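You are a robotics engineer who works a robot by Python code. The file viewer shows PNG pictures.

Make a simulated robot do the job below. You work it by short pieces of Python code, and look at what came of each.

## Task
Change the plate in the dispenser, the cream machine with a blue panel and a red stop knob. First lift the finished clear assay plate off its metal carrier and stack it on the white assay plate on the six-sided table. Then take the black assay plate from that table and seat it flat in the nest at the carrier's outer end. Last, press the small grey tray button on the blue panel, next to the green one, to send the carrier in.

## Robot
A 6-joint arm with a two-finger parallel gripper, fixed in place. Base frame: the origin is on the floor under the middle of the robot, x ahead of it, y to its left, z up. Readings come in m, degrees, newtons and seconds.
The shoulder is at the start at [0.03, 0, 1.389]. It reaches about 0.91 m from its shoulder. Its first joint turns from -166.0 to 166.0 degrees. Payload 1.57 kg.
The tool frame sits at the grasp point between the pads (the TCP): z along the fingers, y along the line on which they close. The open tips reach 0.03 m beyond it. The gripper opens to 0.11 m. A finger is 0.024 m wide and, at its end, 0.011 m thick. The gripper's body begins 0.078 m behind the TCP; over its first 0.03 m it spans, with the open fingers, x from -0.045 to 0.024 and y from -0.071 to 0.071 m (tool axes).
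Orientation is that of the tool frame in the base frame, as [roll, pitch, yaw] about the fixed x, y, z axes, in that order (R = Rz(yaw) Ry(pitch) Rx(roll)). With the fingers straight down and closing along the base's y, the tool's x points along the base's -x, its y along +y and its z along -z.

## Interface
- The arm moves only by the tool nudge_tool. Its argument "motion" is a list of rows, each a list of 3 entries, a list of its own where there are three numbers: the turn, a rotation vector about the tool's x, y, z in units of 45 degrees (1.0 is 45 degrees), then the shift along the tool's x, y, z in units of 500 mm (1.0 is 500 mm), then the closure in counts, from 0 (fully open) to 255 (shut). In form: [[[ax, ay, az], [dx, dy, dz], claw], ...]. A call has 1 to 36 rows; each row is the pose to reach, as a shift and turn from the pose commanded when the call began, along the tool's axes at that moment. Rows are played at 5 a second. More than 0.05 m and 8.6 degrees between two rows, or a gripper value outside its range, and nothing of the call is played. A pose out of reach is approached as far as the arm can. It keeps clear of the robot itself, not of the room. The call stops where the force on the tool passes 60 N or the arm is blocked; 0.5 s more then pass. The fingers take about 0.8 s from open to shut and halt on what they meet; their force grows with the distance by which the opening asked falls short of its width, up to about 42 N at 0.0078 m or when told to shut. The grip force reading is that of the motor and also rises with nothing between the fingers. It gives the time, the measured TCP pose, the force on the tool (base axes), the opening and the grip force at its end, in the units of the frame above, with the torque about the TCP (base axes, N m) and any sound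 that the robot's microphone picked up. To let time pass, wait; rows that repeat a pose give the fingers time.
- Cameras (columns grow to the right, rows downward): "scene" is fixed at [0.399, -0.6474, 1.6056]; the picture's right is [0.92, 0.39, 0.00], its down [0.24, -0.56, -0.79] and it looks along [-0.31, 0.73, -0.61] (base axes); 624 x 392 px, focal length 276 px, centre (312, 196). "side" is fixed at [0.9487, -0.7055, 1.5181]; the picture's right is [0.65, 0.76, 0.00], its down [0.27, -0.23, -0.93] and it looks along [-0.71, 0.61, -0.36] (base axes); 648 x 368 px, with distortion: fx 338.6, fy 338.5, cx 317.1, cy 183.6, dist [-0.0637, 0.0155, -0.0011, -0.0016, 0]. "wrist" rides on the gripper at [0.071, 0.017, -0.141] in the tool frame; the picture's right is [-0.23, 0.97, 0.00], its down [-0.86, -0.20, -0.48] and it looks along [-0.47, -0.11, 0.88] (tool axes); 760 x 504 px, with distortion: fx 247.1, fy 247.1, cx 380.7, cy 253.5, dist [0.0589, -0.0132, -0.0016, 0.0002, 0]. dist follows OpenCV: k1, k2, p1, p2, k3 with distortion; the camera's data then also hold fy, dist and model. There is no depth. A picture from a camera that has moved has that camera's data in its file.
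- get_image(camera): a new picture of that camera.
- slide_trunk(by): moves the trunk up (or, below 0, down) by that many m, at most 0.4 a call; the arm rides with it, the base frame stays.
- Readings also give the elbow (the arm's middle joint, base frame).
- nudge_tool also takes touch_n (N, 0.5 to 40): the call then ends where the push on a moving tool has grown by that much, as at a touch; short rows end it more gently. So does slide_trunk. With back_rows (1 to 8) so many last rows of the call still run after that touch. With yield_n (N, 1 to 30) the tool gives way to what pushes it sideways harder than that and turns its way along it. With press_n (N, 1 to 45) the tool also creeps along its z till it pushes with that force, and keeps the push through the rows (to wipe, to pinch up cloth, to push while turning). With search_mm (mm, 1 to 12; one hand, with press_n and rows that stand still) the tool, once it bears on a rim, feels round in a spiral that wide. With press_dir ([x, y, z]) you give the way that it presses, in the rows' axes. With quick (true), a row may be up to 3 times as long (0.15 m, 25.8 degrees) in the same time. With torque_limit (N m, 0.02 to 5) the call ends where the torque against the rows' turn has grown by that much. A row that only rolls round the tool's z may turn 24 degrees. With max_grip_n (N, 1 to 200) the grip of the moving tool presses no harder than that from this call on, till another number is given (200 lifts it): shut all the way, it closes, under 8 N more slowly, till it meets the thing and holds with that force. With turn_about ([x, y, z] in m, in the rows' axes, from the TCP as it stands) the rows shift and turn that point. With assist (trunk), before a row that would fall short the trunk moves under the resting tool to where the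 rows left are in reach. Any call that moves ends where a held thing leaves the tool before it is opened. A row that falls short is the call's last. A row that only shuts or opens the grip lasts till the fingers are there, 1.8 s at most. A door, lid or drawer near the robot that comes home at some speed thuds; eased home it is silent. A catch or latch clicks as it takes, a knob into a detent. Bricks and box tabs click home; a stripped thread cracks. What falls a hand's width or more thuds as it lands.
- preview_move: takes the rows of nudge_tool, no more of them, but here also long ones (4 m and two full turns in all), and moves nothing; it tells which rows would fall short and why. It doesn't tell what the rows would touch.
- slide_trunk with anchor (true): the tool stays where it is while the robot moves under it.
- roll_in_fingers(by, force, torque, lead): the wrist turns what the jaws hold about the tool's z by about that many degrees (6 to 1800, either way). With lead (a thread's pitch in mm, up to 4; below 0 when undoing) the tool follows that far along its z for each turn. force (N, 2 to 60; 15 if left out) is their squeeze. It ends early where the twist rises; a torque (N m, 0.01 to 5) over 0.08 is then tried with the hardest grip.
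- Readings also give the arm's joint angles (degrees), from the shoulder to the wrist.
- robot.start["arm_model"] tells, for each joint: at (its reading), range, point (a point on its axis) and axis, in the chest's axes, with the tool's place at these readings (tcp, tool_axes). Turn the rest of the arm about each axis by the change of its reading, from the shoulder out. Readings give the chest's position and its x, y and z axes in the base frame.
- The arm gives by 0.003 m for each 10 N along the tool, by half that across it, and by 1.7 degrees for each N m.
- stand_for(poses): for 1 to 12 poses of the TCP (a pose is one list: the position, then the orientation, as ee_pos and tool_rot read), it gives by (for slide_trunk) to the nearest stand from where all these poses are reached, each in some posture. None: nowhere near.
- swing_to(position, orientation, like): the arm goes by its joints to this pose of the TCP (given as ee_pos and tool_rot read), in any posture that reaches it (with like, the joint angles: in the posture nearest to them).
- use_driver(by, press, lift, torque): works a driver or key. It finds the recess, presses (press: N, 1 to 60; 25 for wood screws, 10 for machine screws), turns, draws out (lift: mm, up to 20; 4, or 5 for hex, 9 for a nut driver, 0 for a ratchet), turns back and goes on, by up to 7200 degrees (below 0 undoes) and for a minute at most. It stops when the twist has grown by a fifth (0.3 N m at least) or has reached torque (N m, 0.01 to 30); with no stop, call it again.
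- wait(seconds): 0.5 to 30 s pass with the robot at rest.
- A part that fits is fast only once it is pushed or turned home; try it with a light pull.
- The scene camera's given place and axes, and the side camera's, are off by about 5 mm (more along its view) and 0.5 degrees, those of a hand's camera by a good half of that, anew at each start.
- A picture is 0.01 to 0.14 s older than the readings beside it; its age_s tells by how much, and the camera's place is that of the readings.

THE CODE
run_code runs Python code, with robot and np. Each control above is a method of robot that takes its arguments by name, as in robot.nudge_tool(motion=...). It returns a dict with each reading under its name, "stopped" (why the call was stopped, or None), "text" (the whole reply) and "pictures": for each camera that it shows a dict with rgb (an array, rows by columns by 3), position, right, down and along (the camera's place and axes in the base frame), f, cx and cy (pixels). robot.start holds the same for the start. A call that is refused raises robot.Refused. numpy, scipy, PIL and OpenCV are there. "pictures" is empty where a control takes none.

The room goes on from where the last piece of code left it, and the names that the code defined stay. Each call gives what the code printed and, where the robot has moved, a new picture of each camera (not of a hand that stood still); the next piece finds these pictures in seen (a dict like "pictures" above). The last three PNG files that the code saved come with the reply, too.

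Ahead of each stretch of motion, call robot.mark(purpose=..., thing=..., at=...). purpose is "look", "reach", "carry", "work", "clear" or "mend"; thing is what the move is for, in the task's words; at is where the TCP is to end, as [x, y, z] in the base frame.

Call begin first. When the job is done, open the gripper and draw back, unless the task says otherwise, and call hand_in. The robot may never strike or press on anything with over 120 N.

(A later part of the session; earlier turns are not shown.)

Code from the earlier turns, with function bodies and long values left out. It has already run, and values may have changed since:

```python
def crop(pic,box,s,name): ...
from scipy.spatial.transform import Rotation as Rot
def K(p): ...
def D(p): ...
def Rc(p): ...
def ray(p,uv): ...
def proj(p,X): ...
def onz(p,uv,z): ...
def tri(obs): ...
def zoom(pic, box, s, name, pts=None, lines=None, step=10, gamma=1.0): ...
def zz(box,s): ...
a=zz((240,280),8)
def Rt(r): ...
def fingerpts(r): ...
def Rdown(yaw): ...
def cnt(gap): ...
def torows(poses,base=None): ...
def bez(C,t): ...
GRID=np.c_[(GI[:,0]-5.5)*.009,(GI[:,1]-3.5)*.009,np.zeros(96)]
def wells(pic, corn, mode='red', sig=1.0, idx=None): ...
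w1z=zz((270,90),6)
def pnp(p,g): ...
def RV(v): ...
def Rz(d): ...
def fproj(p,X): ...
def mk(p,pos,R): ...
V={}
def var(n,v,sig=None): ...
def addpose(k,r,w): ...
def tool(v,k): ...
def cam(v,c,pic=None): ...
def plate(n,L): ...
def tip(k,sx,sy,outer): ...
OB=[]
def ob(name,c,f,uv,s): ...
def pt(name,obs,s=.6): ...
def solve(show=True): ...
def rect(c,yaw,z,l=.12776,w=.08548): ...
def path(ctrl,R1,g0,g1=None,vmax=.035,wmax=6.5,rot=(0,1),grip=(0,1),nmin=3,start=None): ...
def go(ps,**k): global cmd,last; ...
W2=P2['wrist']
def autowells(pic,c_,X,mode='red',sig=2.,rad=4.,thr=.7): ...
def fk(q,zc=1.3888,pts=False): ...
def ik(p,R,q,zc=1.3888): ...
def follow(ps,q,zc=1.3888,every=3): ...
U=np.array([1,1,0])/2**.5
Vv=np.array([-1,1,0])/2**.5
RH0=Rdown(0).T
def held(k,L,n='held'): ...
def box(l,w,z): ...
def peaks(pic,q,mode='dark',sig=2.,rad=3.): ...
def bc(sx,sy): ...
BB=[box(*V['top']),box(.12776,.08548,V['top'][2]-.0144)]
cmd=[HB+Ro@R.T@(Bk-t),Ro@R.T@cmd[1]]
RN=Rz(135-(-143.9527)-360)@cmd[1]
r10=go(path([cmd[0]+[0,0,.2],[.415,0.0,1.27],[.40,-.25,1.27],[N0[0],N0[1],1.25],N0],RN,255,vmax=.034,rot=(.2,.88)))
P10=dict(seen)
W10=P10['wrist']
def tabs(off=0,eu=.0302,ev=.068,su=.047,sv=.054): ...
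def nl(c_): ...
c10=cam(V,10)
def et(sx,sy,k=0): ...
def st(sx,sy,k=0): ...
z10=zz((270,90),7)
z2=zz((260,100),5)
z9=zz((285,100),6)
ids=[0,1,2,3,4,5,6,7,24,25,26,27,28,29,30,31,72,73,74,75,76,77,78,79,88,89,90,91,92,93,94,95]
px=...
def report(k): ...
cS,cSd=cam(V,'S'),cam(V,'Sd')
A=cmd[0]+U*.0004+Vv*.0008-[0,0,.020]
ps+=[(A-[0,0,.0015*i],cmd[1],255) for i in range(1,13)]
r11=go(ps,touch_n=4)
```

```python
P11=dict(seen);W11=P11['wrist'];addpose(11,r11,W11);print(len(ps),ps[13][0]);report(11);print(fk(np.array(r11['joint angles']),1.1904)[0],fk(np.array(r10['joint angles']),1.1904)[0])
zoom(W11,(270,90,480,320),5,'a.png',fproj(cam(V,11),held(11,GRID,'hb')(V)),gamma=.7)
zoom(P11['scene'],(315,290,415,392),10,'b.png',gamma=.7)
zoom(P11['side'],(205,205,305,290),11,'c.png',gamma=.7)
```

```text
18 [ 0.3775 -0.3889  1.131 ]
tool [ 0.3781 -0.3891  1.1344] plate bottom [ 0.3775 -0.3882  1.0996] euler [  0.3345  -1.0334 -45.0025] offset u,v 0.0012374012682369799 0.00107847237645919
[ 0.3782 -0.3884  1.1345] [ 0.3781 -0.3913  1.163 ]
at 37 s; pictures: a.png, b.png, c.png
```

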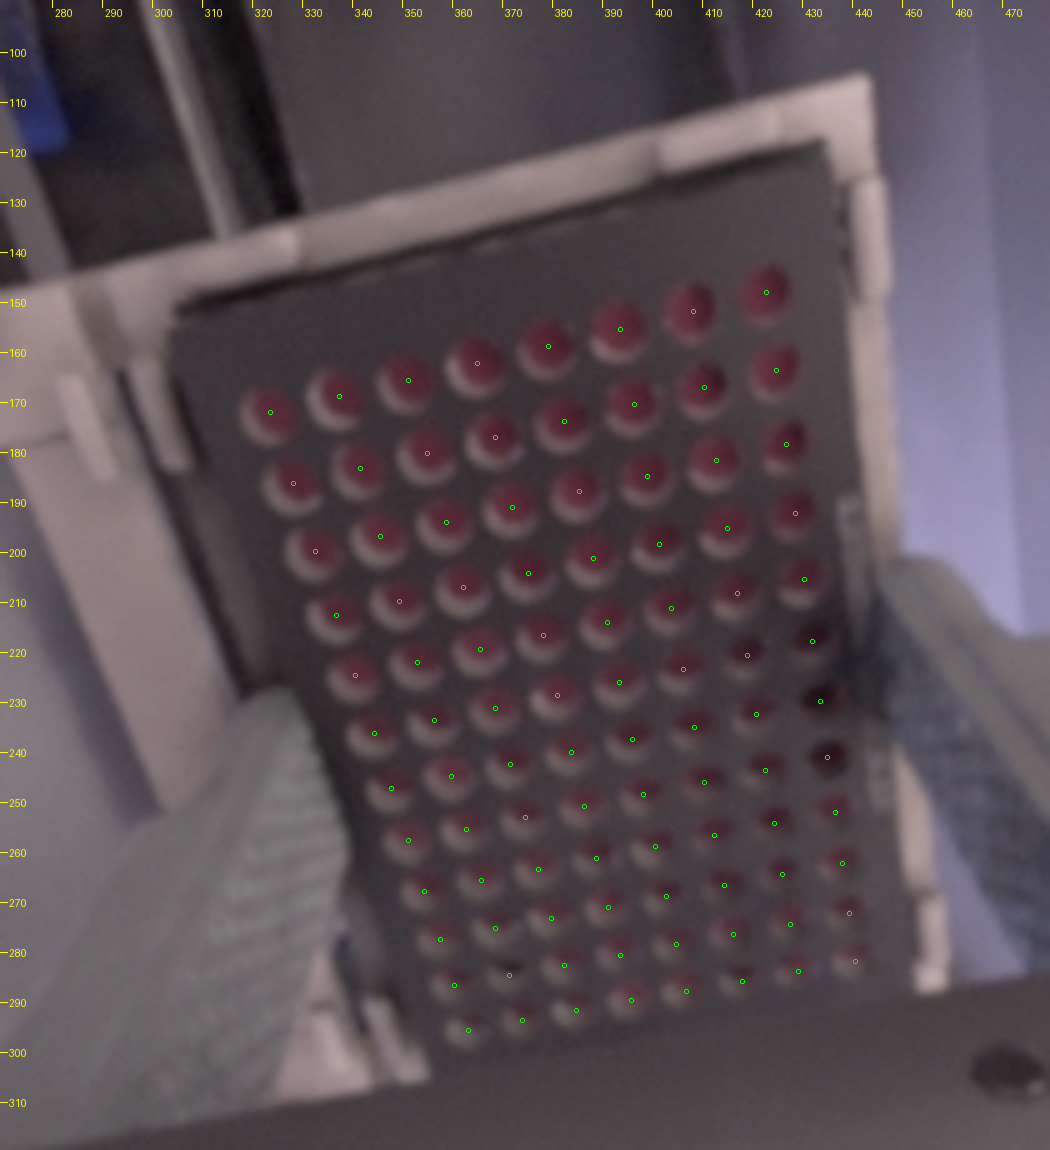

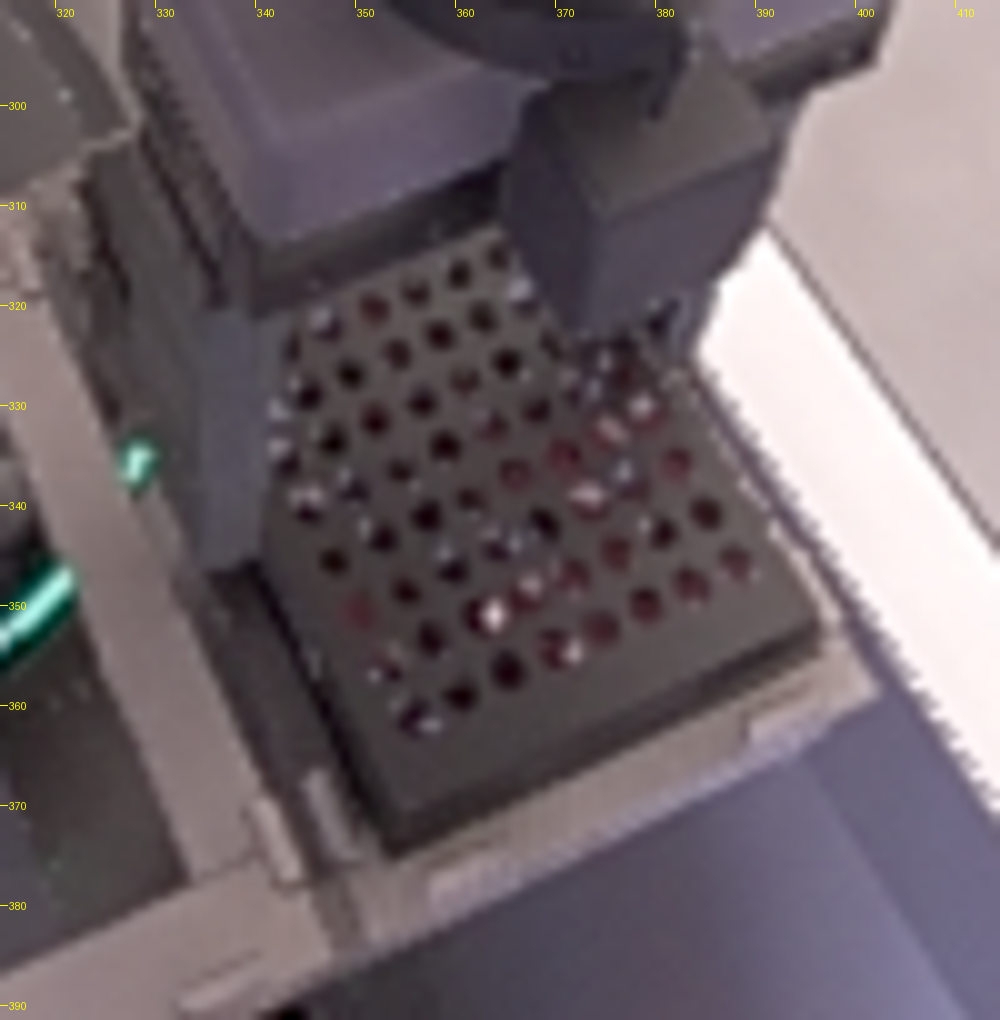

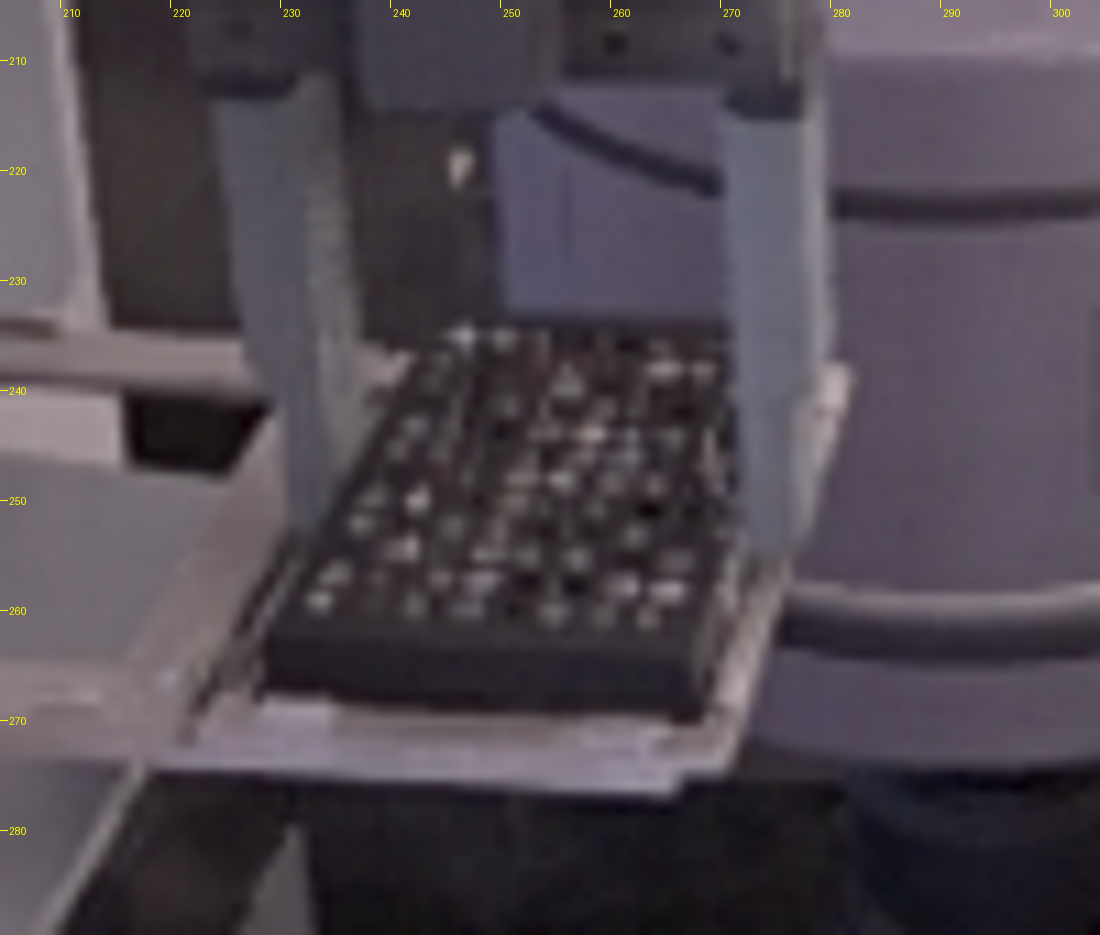

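```python
cmd=[np.array([0.3778,-0.3889,1.1344]),RN]
robot.mark(purpose='clear',thing='black assay plate',at=[0.3778,-0.3889,1.19])
gO=cnt(.098)
r12=go([(cmd[0],cmd[1],gO)])
Rb=RV(Vv*72)@Rdown(-45);EDGE=np.array([0,-.0095,.029])
pb=V['grey']-Rb@EDGE;pre=pb+U*.08;print(pb,pre)
pp=path([cmd[0]+[0,0,.10],cmd[0]+[0,0,.16],pre+U*.06,pre],Rb,gO,255,vmax=.03,wmax=7.5,rot=(.25,.97),grip=(.3,.6))
for p,R_,g_ in pp:
    gp=.055*(1-g_/255)+.011;T=np.array([p+R_@[0,s*gp,.03] for s in(-1,1)]);print(p,round(g_),'min u',round((T@U).min(),3),'min z',round(T[:,2].min(),3))
follow(pp,r12['joint angles'],1.1904,every=6)
print(robot.preview_move(motion=torows(pp+[(pb-U*.006,Rb,255)],cmd))['text'])
```

```text
clock: 37.3
ee_pos: [0.3773, -0.3886, 1.135]
tool_rot: [179.9, -0.3, 135.1]
contact_force: [0.1, -0.4, 0.7]
mean force: [0.12, -0.33, 0.03]
wrist_torque: [-0.02, 0.04, 0.05]
finger_gap: 0.0973
gripper_force: 0.2
joint angles: [48.2, 32.5, 0.0, 79.0, -23.1, 81.4, -26.7]
elbow: [0.1727, -0.1603, 1.4597]
joints allow a turn about the tool's z of: [200.0, -140.0]
trunk travel left (down, up): [-0.183, 0.407]
chest position: [0.0007, -0.0001, 1.1904]
chest axes: [[1.0, 0.0, 0.0], [0.0, 1.0, 0.0], [0.0, 0.0, 1.0]]
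stopped: None cmd [ 0.3778 -0.3889  1.1344]
[ 0.1866 -0.394   1.2946] [ 0.2432 -0.3374  1.2946]
[ 0.3778 -0.3889  1.1359] 28 min u -0.068 min z 1.106
[ 0.3778 -0.3889  1.1403] 28 min u -0.068 min z 1.11
[ 0.3778 -0.3889  1.1476] 28 min u -0.068 min z 1.118
[ 0.3777 -0.3888  1.1576] 28 min u -0.068 min z 1.128
[ 0.3775 -0.3886  1.17  ] 28 min u -0.068 min z 1.14
[ 0.3769 -0.388   1.1846] 28 min u -0.068 min z 1.154
[ 0.3756 -0.3868  1.201 ] 53 min u -0.064 min z 1.169
[ 0.3729 -0.3843  1.2185] 89 min u -0.058 min z 1.184
[ 0.3681 -0.3799  1.2364] 125 min u -0.052 min z 1.2
[ 0.3601 -0.3731  1.2531] 161 min u -0.047 min z 1.216
[ 0.349  -0.3642  1.267 ] 197 min u -0.044 min z 1.23
[ 0.3355 -0.3544  1.2774] 233 min u -0.042 min z 1.244
[ 0.3206 -0.3449  1.2846] 255 min u -0.044 min z 1.254
[ 0.3053 -0.3368  1.2892] 255 min u -0.051 min z 1.26
[ 0.2903 -0.3309  1.2921] 255 min u -0.059 min z 1.265
[ 0.2761 -0.3277  1.2936] 255 min u -0.068 min z 1.268
[ 0.2637 -0.3276  1.2943] 255 min u -0.077 min z 1.271
[ 0.2541 -0.3301  1.2945] 255 min u -0.086 min z 1.273
[ 0.2477 -0.3336  1.2946] 255 min u -0.093 min z 1.274
[ 0.2443 -0.3364  1.2946] 255 min u -0.097 min z 1.275
[ 0.2432 -0.3374  1.2946] 255 min u -0.099 min z 1.275
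[ 0.378 -0.389  1.136] [ 48.  32.   0.  79. -23.  82. -27.] 0.0
[ 0.376 -0.387  1.201] [ 47.  30.   0.  72. -31.  94. -30.] 0.0
[ 0.321 -0.345  1.285] [ 31.  19.   0.  82. -71. 109. -17.] 0.0
[ 0.248 -0.334  1.295] [  24.   16.    0.  106. -103.  119.   -3.] 0.0
[ 0.243 -0.337  1.295] [  25.   16.    0.  107. -104.  119.   -3.] 0.0
every row is in reach
at 37 s; pictures: scene, wrist, side
```

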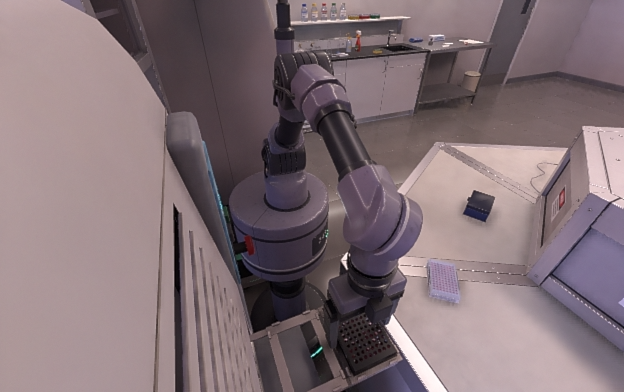

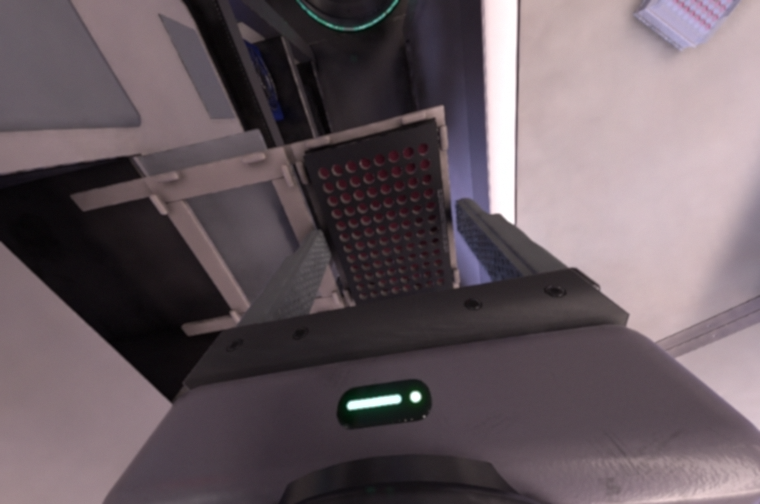

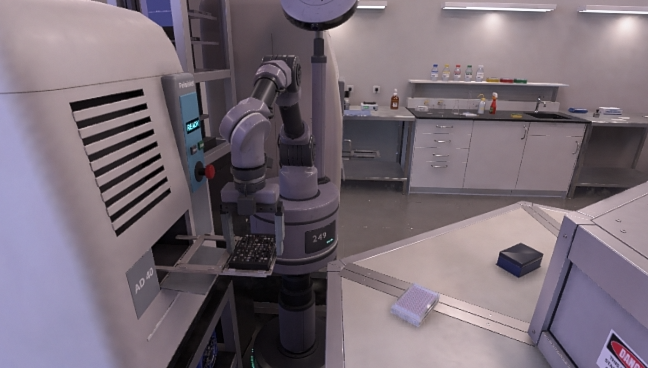

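```python
robot.mark(purpose='reach',thing='grey tray button',at=pre.tolist())
pp=path([cmd[0]+[0,0,.10],cmd[0]+[-.01,.01,.16],pre],Rb,gO,255,vmax=.03,wmax=7.5,rot=(.25,1),grip=(.33,.63))
r13=go(pp)
```

```text
clock: 42.0
ee_pos: [0.2445, -0.3395, 1.2951]
tool_rot: [-108.1, 0.0, 135.1]
contact_force: [0.4, 0.1, -0.1]
wrist_torque: [0.01, 0.03, -0.03]
finger_gap: 0.0452
gripper_force: 0.2
joint angles: [24.8, 15.9, 0.0, 106.6, -104.0, 118.6, -3.0]
elbow: [0.1446, -0.0545, 1.5097]
joints allow a turn about the tool's z of: [170.0, -170.0]
trunk travel left (down, up): [-0.183, 0.407]
chest position: [0.0009, -0.0003, 1.1904]
chest axes: [[1.0, 0.0, -0.0002], [0.0, 1.0, 0.0002], [0.0002, -0.0002, 1.0]]
stopped: None cmd [ 0.2432 -0.3374  1.2946]
at 42 s; pictures: scene, wrist, side
```

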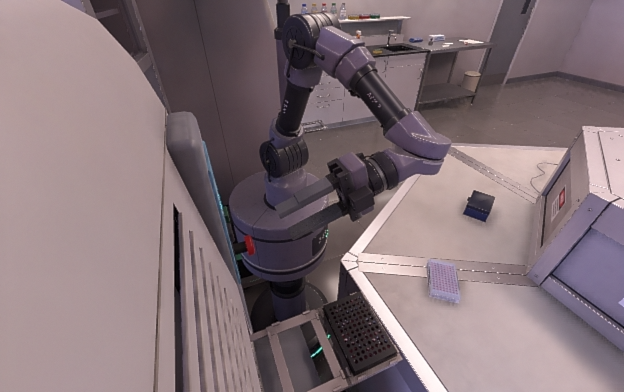

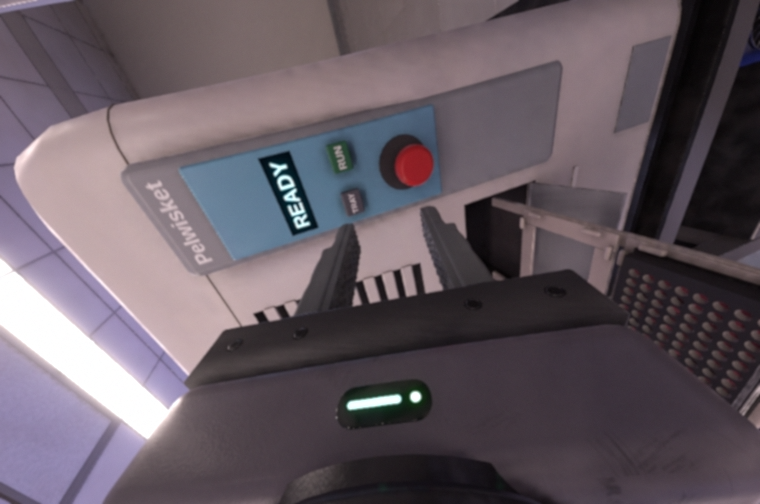

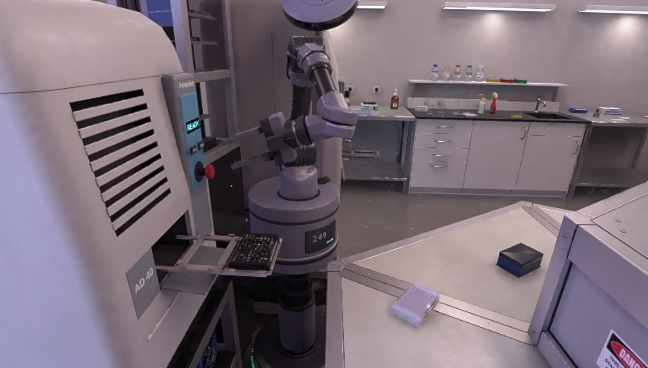

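```python
P13=dict(seen);W13=P13['wrist'];addpose(13,r13,W13)
cS,cSd=cam(V,'S'),cam(V,'Sd')
seat=lambda L:np.r_[V['nest'][:2],1.1128]+np.atleast_2d(L)@Rz(-45.05).T
zoom(P13['scene'],(310,280,415,392),9,'a.png',fproj(cS,seat(GRID)),lines=[fproj(cS,seat(BB[0]))],gamma=.7)
zoom(W13,(590,200,760,410),6,'b.png',fproj(cam(V,13),seat(GRID)),lines=[fproj(cam(V,13),seat(BB[0]))],gamma=.7)
zoom(W13,(300,120,460,260),8,'c.png',fproj(cam(V,13),np.array([V['grey'],V['green'],V['red']])),gamma=.8)
```

```text
at 42 s; pictures: a.png, b.png, c.png
```

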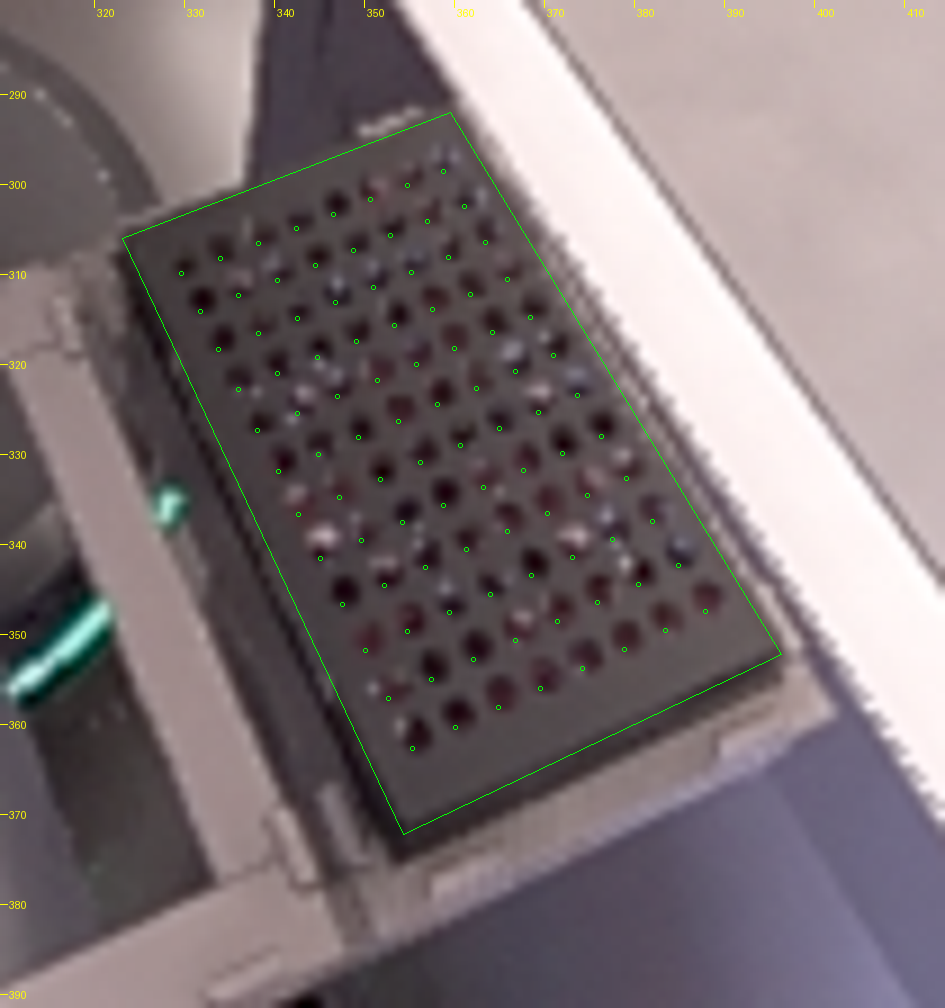

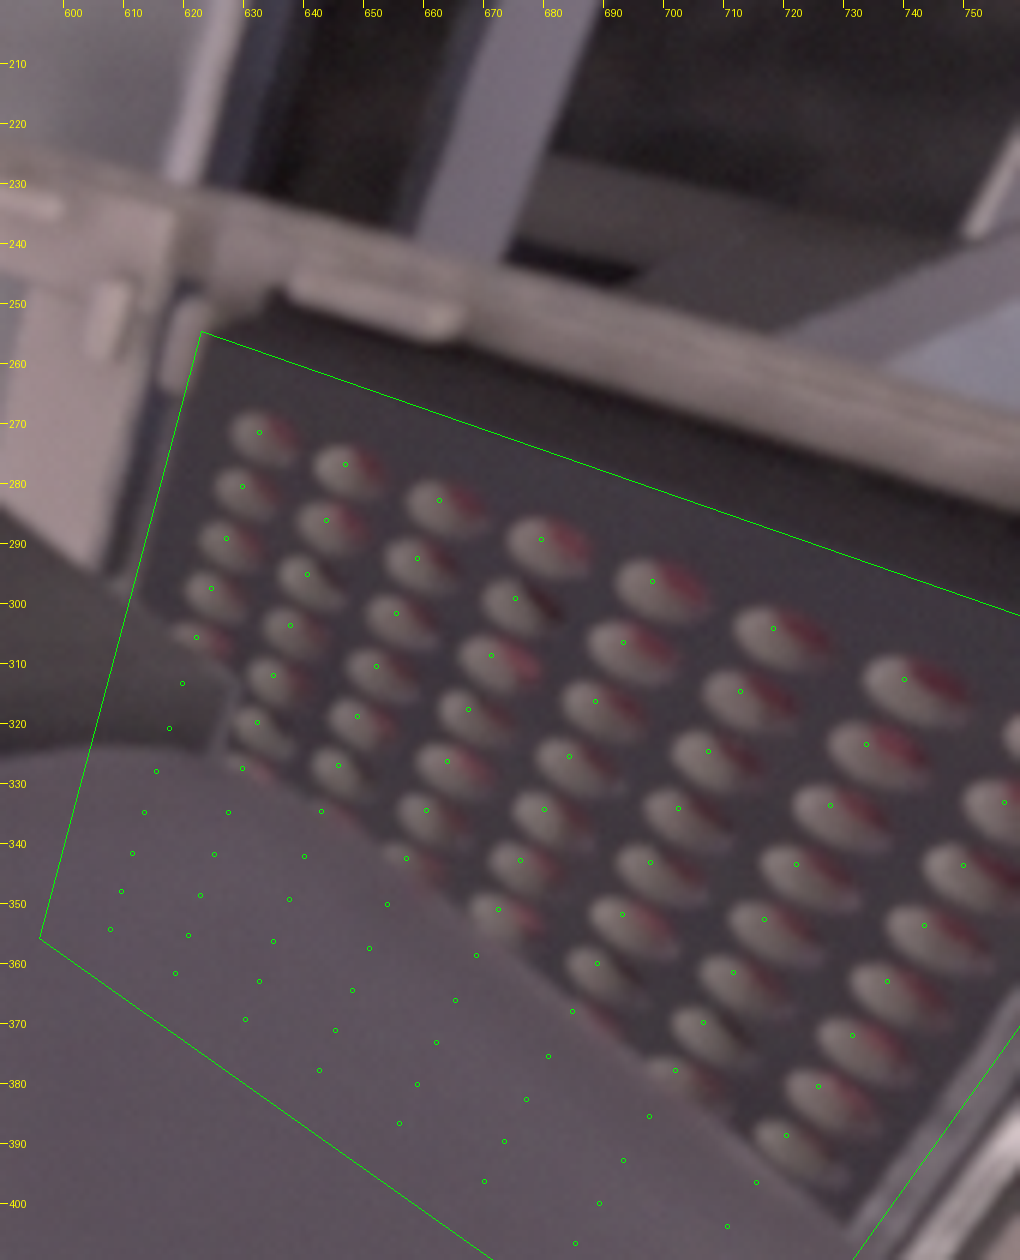

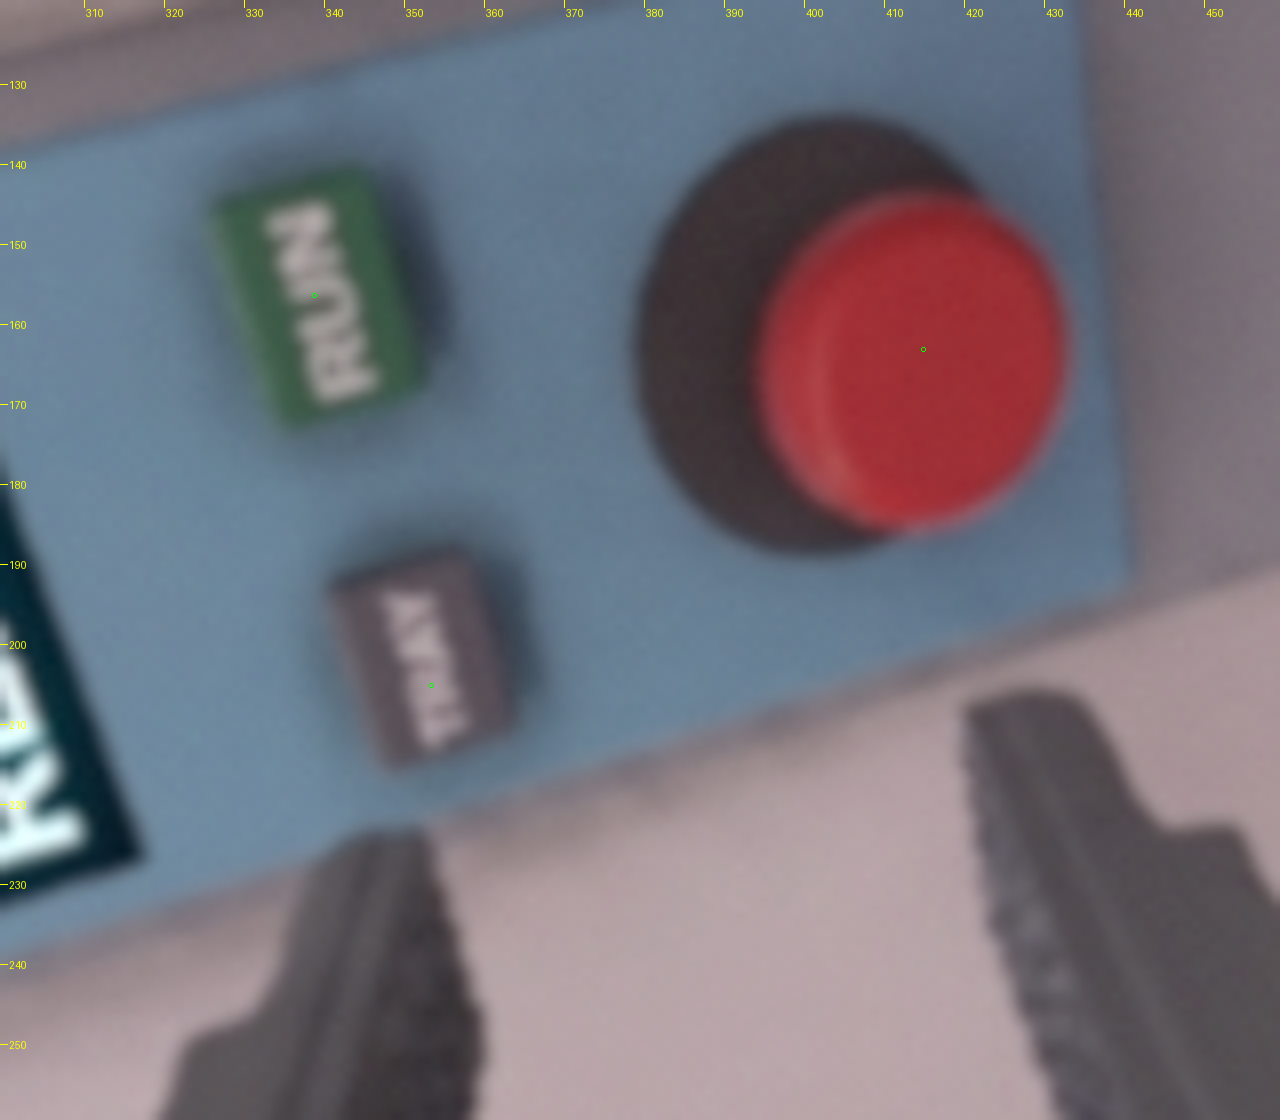

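```python
zA=zz((310,280),9);zB=zz((590,200),6);zC=zz((300,120),8)
ob('grey',13,lambda v:v['grey'],zC(427,665),.5);ob('green',13,lambda v:v['green'],zC(322,300),.5);ob('red',13,lambda v:v['red'],zC(913,360),.7)
ob('nest',13,et(-1,1),zB(377,306),1.);ob('nest',13,st(1,1,1),zB(108,320),1.)
var('bs',[*V['nest'][:2],1.1128,0,0,0])
bsf=lambda L:(lambda v:v['bs'][:3]+np.atleast_2d(L)@(Rz(-45.05)@RV(v['bs'][3:])).T)
ob('bs','S',bsf(GRID[[8,4,16,40,56,88,89,90,91,92,93,94,95,62,63,59]]),[zA(*q) for q in[(202,299),(335,203),(221,337),(282,459),(323,540),(415,733),(458,713),(501,694),(543,675),(585,655),(626,635),(667,616),(707,596),(563,441),(603,423),(445,492)]],1.)
ob('bs',13,bsf(GRID[[0,1,2,3,4,5,6,8,16,24,50,51,52,53,54]]),[zB(*q) for q in[(264,440),(350,473),(447,509),(550,548),(662,590),(783,638),(916,690),(247,494),(232,546),(216,597),(0,0),(0,0),(0,0),(0,0),(0,0)]],1.)
nm,c_,f,uv,s_=OB.pop();ob('bs',13,bsf(GRID[[0,1,2,3,4,5,6,8,16,24]]),uv[:10],1.)
solve(False)
print([(nm,c_,np.round((fproj(cam(V,c_),f(V))-uv),1).tolist()) for nm,c_,f,uv,s_ in OB if nm in('bs','grey','green','red')])
for n in('bs','nest','clear','p13','grey','green','red'):print(n,V[n],round(V[n][:3]@U,4),round(V[n][:3]@Vv,4))
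t,R=tool(V,13);e=t+R@EDGE;d=V['grey']-e;print(t,'edge to button u,v,z',d@U,d@Vv,d[2])
c13=cam(V,13)
for q in[(330,585),(462,548),(522,728),(386,772)]:
    r_=ray(c13,zC(*q));X=c13['position']+r_*((V['grey']-c13['position'])@U)/(r_@U);print((X-V['grey'])@Vv,X[2]-V['grey'][2])
zoom(P13['side'],(205,215,305,290),12,'a.png',lines=[fproj(cam(V,'Sd'),bsf(L)(V)) for L in BB],gamma=.7)
```

```text
[('red', 'S', [[-0.4, -0.4]]), ('red', 'Sd', [[0.3, -0.2]]), ('red', 0, [[-0.3, 0.2]]), ('grey', 'S', [[-0.6, -0.9]]), ('grey', 'Sd', [[0.2, -0.0]]), ('green', 'S', [[0.1, 0.5]]), ('green', 'Sd', [[0.2, 0.2]]), ('grey', 13, [[0.1, 0.1]]), ('green', 13, [[-0.1, -0.0]]), ('red', 13, [[0.3, -0.1]]), ('bs', 'S', [[-0.0, 0.0], [-0.0, -0.1], [-0.0, 0.1], [-0.2, 0.0], [-0.0, 0.6], [0.0, 0.1], [0.0, 0.1], [0.0, -0.0], [0.0, -0.1], [0.0, -0.1], [0.0, -0.0], [0.0, -0.1], [0.0, 0.1], [0.1, -0.2], [0.0, -0.0], [0.1, -0.0]]), ('bs', 13, [[-0.1, -0.2], [0.1, -0.2], [-0.2, -0.1], [-0.2, -0.0], [-0.1, 0.2], [0.2, 0.1], [0.3, 0.2], [-0.0, -0.1], [-0.2, 0.0], [-0.0, -0.0]])]
bs [ 0.3773 -0.3881  1.1143  0.2634  0.1797  0.2165] -0.0076 -0.5412
nest [ 0.3776 -0.3899  1.1034 44.9809] -0.0087 -0.5427
clear [ 0.3778 -0.3896  1.1107 44.9756] -0.0084 -0.5426
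p13 [-0.0004  0.0001 -0.0003  0.0082  0.0232 -0.0016] -0.0002 0.0003
grey [ 0.1626 -0.4141  1.294 ] -0.1778 -0.4078
green [ 0.1312 -0.3829  1.2942] -0.178 -0.3636
red [ 0.1623 -0.3818  1.2321] -0.1552 -0.3847
[ 0.2443 -0.3384  1.2949] edge to button u,v,z -0.08081576205722445 0.004269284361540048 -0.0008934512378326875
0.013137821219832063 0.008935352395108564
0.0127730537944809 -0.008195699294963221
-0.01155258658456009 -0.009643543499419094
-0.011561490096179742 0.009116718438701987
at 42 s; pictures: a.png
```

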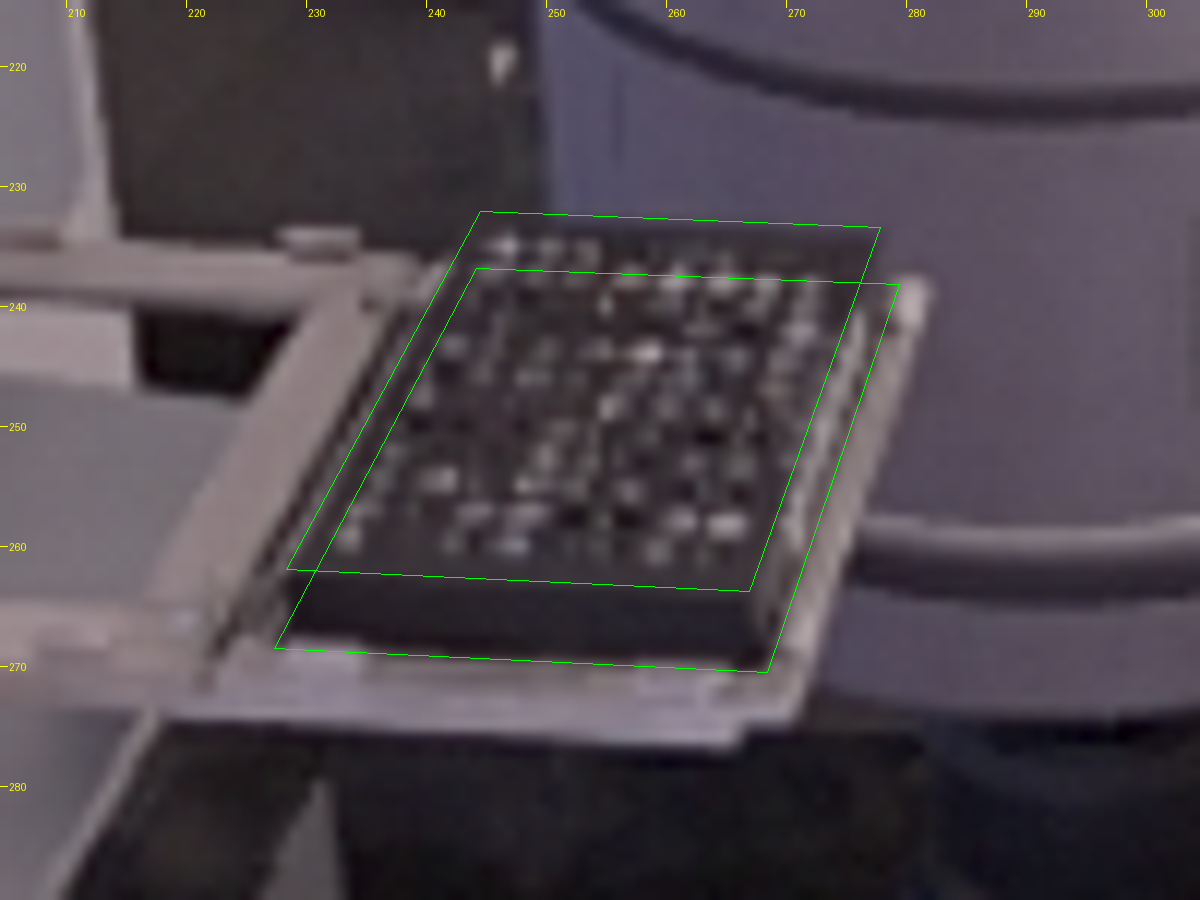

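```python
T=cmd[0]+d+[0,0,.001]
robot.mark(purpose='work',thing='grey tray button',at=(T-U*.003).tolist())
r14=go(path([T+U*.04,T+U*.012],Rb,255,vmax=.016,nmin=6),max_grip_n=200)
assert not r14['stopped'] and r14['finger_gap']<.004
ps=[(T+U*(.012-.002*i),Rb,255) for i in range(1,12)]
E=ps[-1][0]
ps+=[(E+U*s,Rb,255) for s in(.006,.018,.034,.046)]
r15=go(ps,touch_n=7,back_rows=4)
```

```text
clock: 43.7
ee_pos: [0.1936, -0.3837, 1.2959]
tool_rot: [-108.1, 0.0, 135.1]
contact_force: [1.0, -0.6, -0.2]
wrist_torque: [-0.01, 0.03, 0.03]
finger_gap: 0.0
gripper_force: 33.1
joint angles: [34.1, 12.4, 0.0, 111.5, -103.4, 107.5, 1.0]
elbow: [0.1188, -0.0634, 1.5168]
joints allow a turn about the tool's z of: [170.0, -170.0]
trunk travel left (down, up): [-0.183, 0.407]
chest position: [0.0007, -0.0002, 1.1904]
chest axes: [[1.0, 0.0, 0.0], [0.0, 1.0, 0.0001], [0.0, -0.0001, 1.0]]
stopped: None cmd [ 0.1915 -0.383   1.2947]
clock: 47.5
ee_pos: [0.2134, -0.3608, 1.2957]
tool_rot: [-108.0, 0.0, 135.2]
contact_force: [-1.0, 0.4, 0.5]
wrist_torque: [0.0, -0.02, 0.01]
finger_gap: 0.0
gripper_force: 32.9
joint angles: [29.5, 13.2, 0.0, 110.5, -103.4, 112.4, -0.2]
elbow: [0.1277, -0.0551, 1.5159]
joints allow a turn about the tool's z of: [170.0, -170.0]
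a touch in row 11; it went on from row 12
trunk travel left (down, up): [-0.183, 0.407]
chest position: [0.0009, 0.0001, 1.1904]
chest axes: [[1.0, 0.0, -0.0002], [0.0, 1.0, -0.0002], [0.0002, 0.0002, 1.0]]
heard: click
stopped: None cmd [ 0.2085 -0.3661  1.2947]
at 47 s; pictures: scene, wrist, side
```

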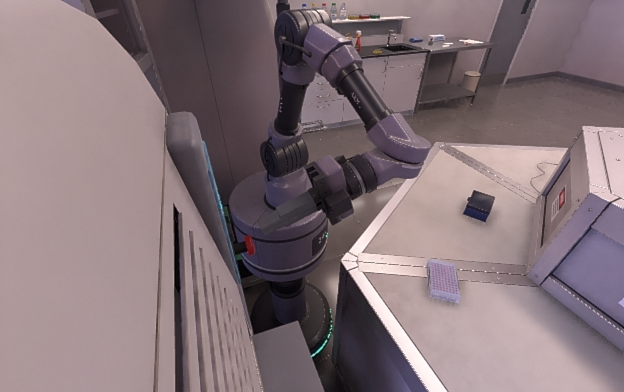

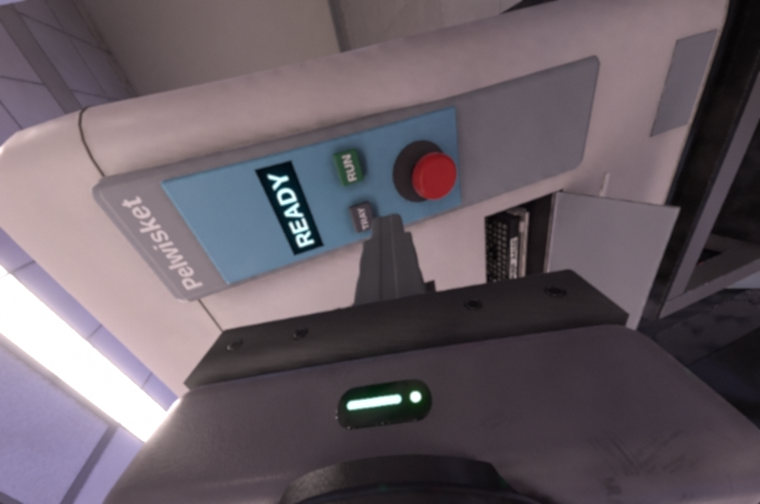

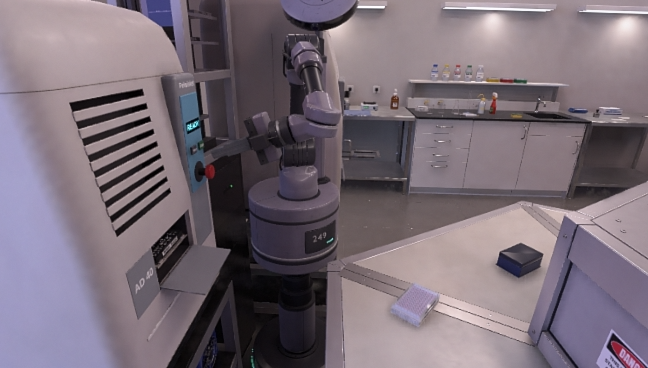

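```python
P15=dict(seen)
cmd=[np.array(r15['ee_pos']),Rb]
F=cmd[0]+U*.10+[0,0,.02]
robot.mark(purpose='clear',thing='grey tray button',at=F.tolist())
r16=go(path([F],Rb,255,0,vmax=.02,grip=(.3,.85)))
zoom(P15['wrist'],(465,185,585,295),8,'a.png',gamma=.6)
s_=robot.get_image(camera='side')['pictures']['side']
zoom(s_,(115,190,255,320),7,'b.png',gamma=.7)
zoom(s_,(380,265,460,335),10,'c.png')
```

```text
clock: 49.5
ee_pos: [0.2835, -0.2915, 1.3146]
tool_rot: [-108.1, 0.1, 135.2]
contact_force: [-0.1, -0.4, -0.8]
wrist_torque: [-0.01, -0.01, 0.03]
finger_gap: 0.1101
gripper_force: 0.1
joint angles: [17.0, 17.6, 0.0, 100.2, -108.2, 131.5, -11.7]
elbow: [0.1636, -0.0384, 1.5055]
joints allow a turn about the tool's z of: [180.0, -160.0]
trunk travel left (down, up): [-0.183, 0.407]
chest position: [0.0007, -0.0002, 1.1904]
chest axes: [[1.0, 0.0, 0.0], [0.0, 1.0, 0.0001], [0.0, -0.0001, 1.0]]
stopped: None cmd [ 0.2841 -0.2901  1.3157]
at 49 s; pictures: scene, wrist, side, a.png, b.png, c.png
```

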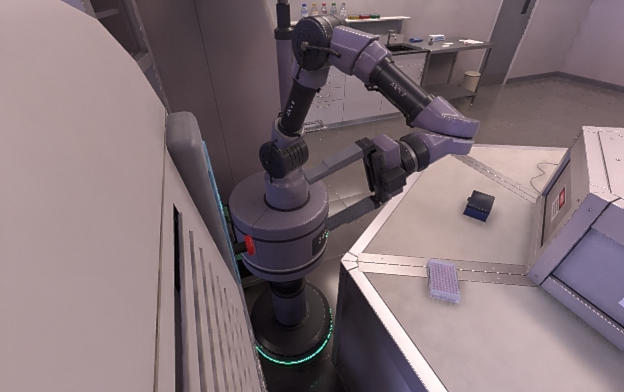

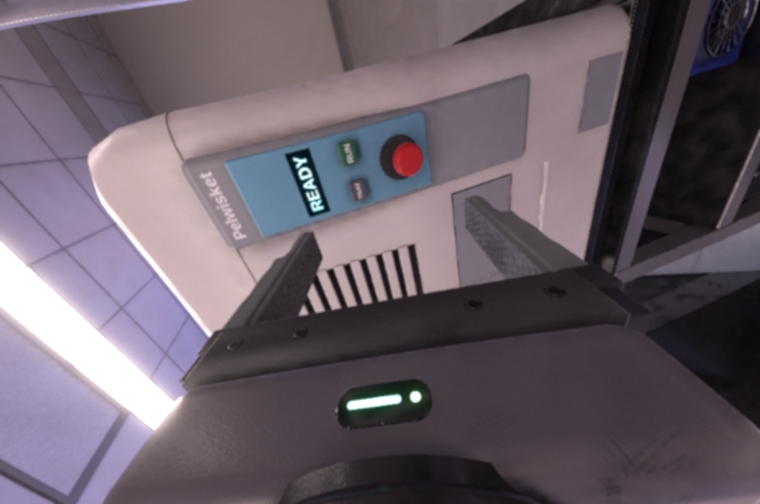

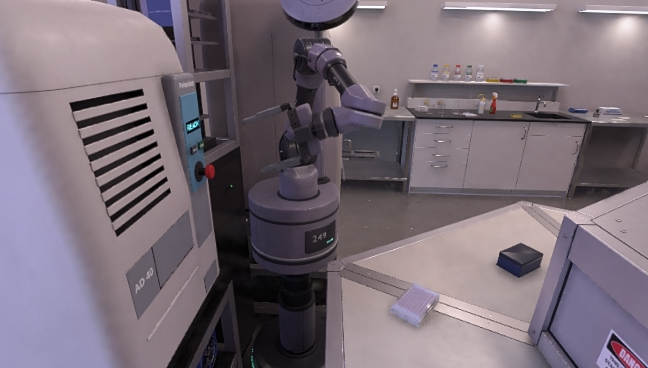

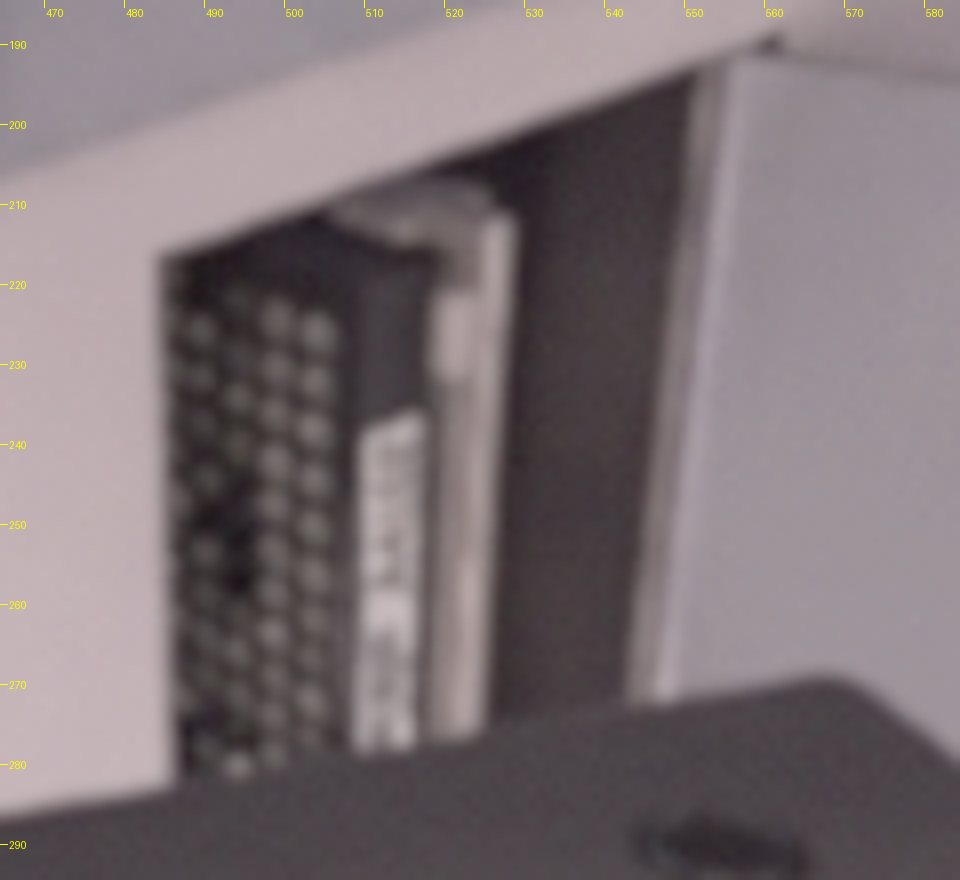

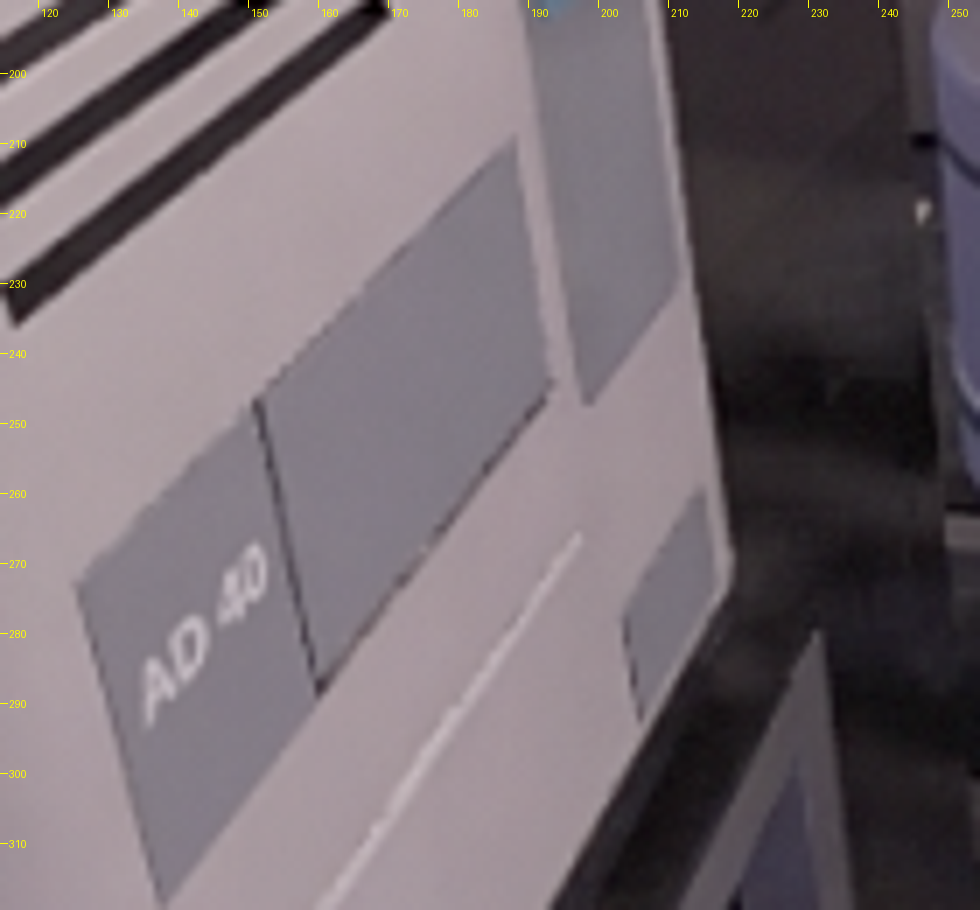

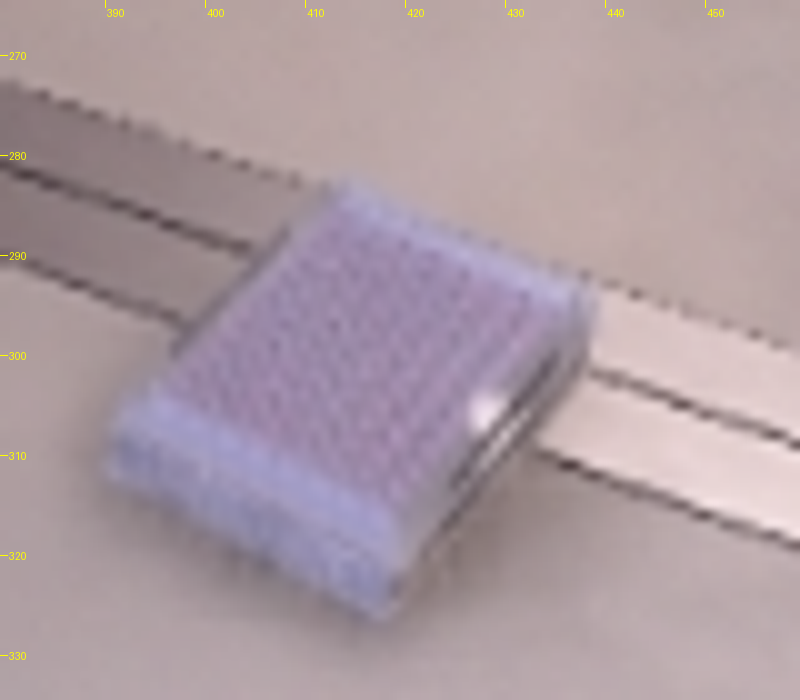

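Request:
hand_in()

```text
Handed in.
```

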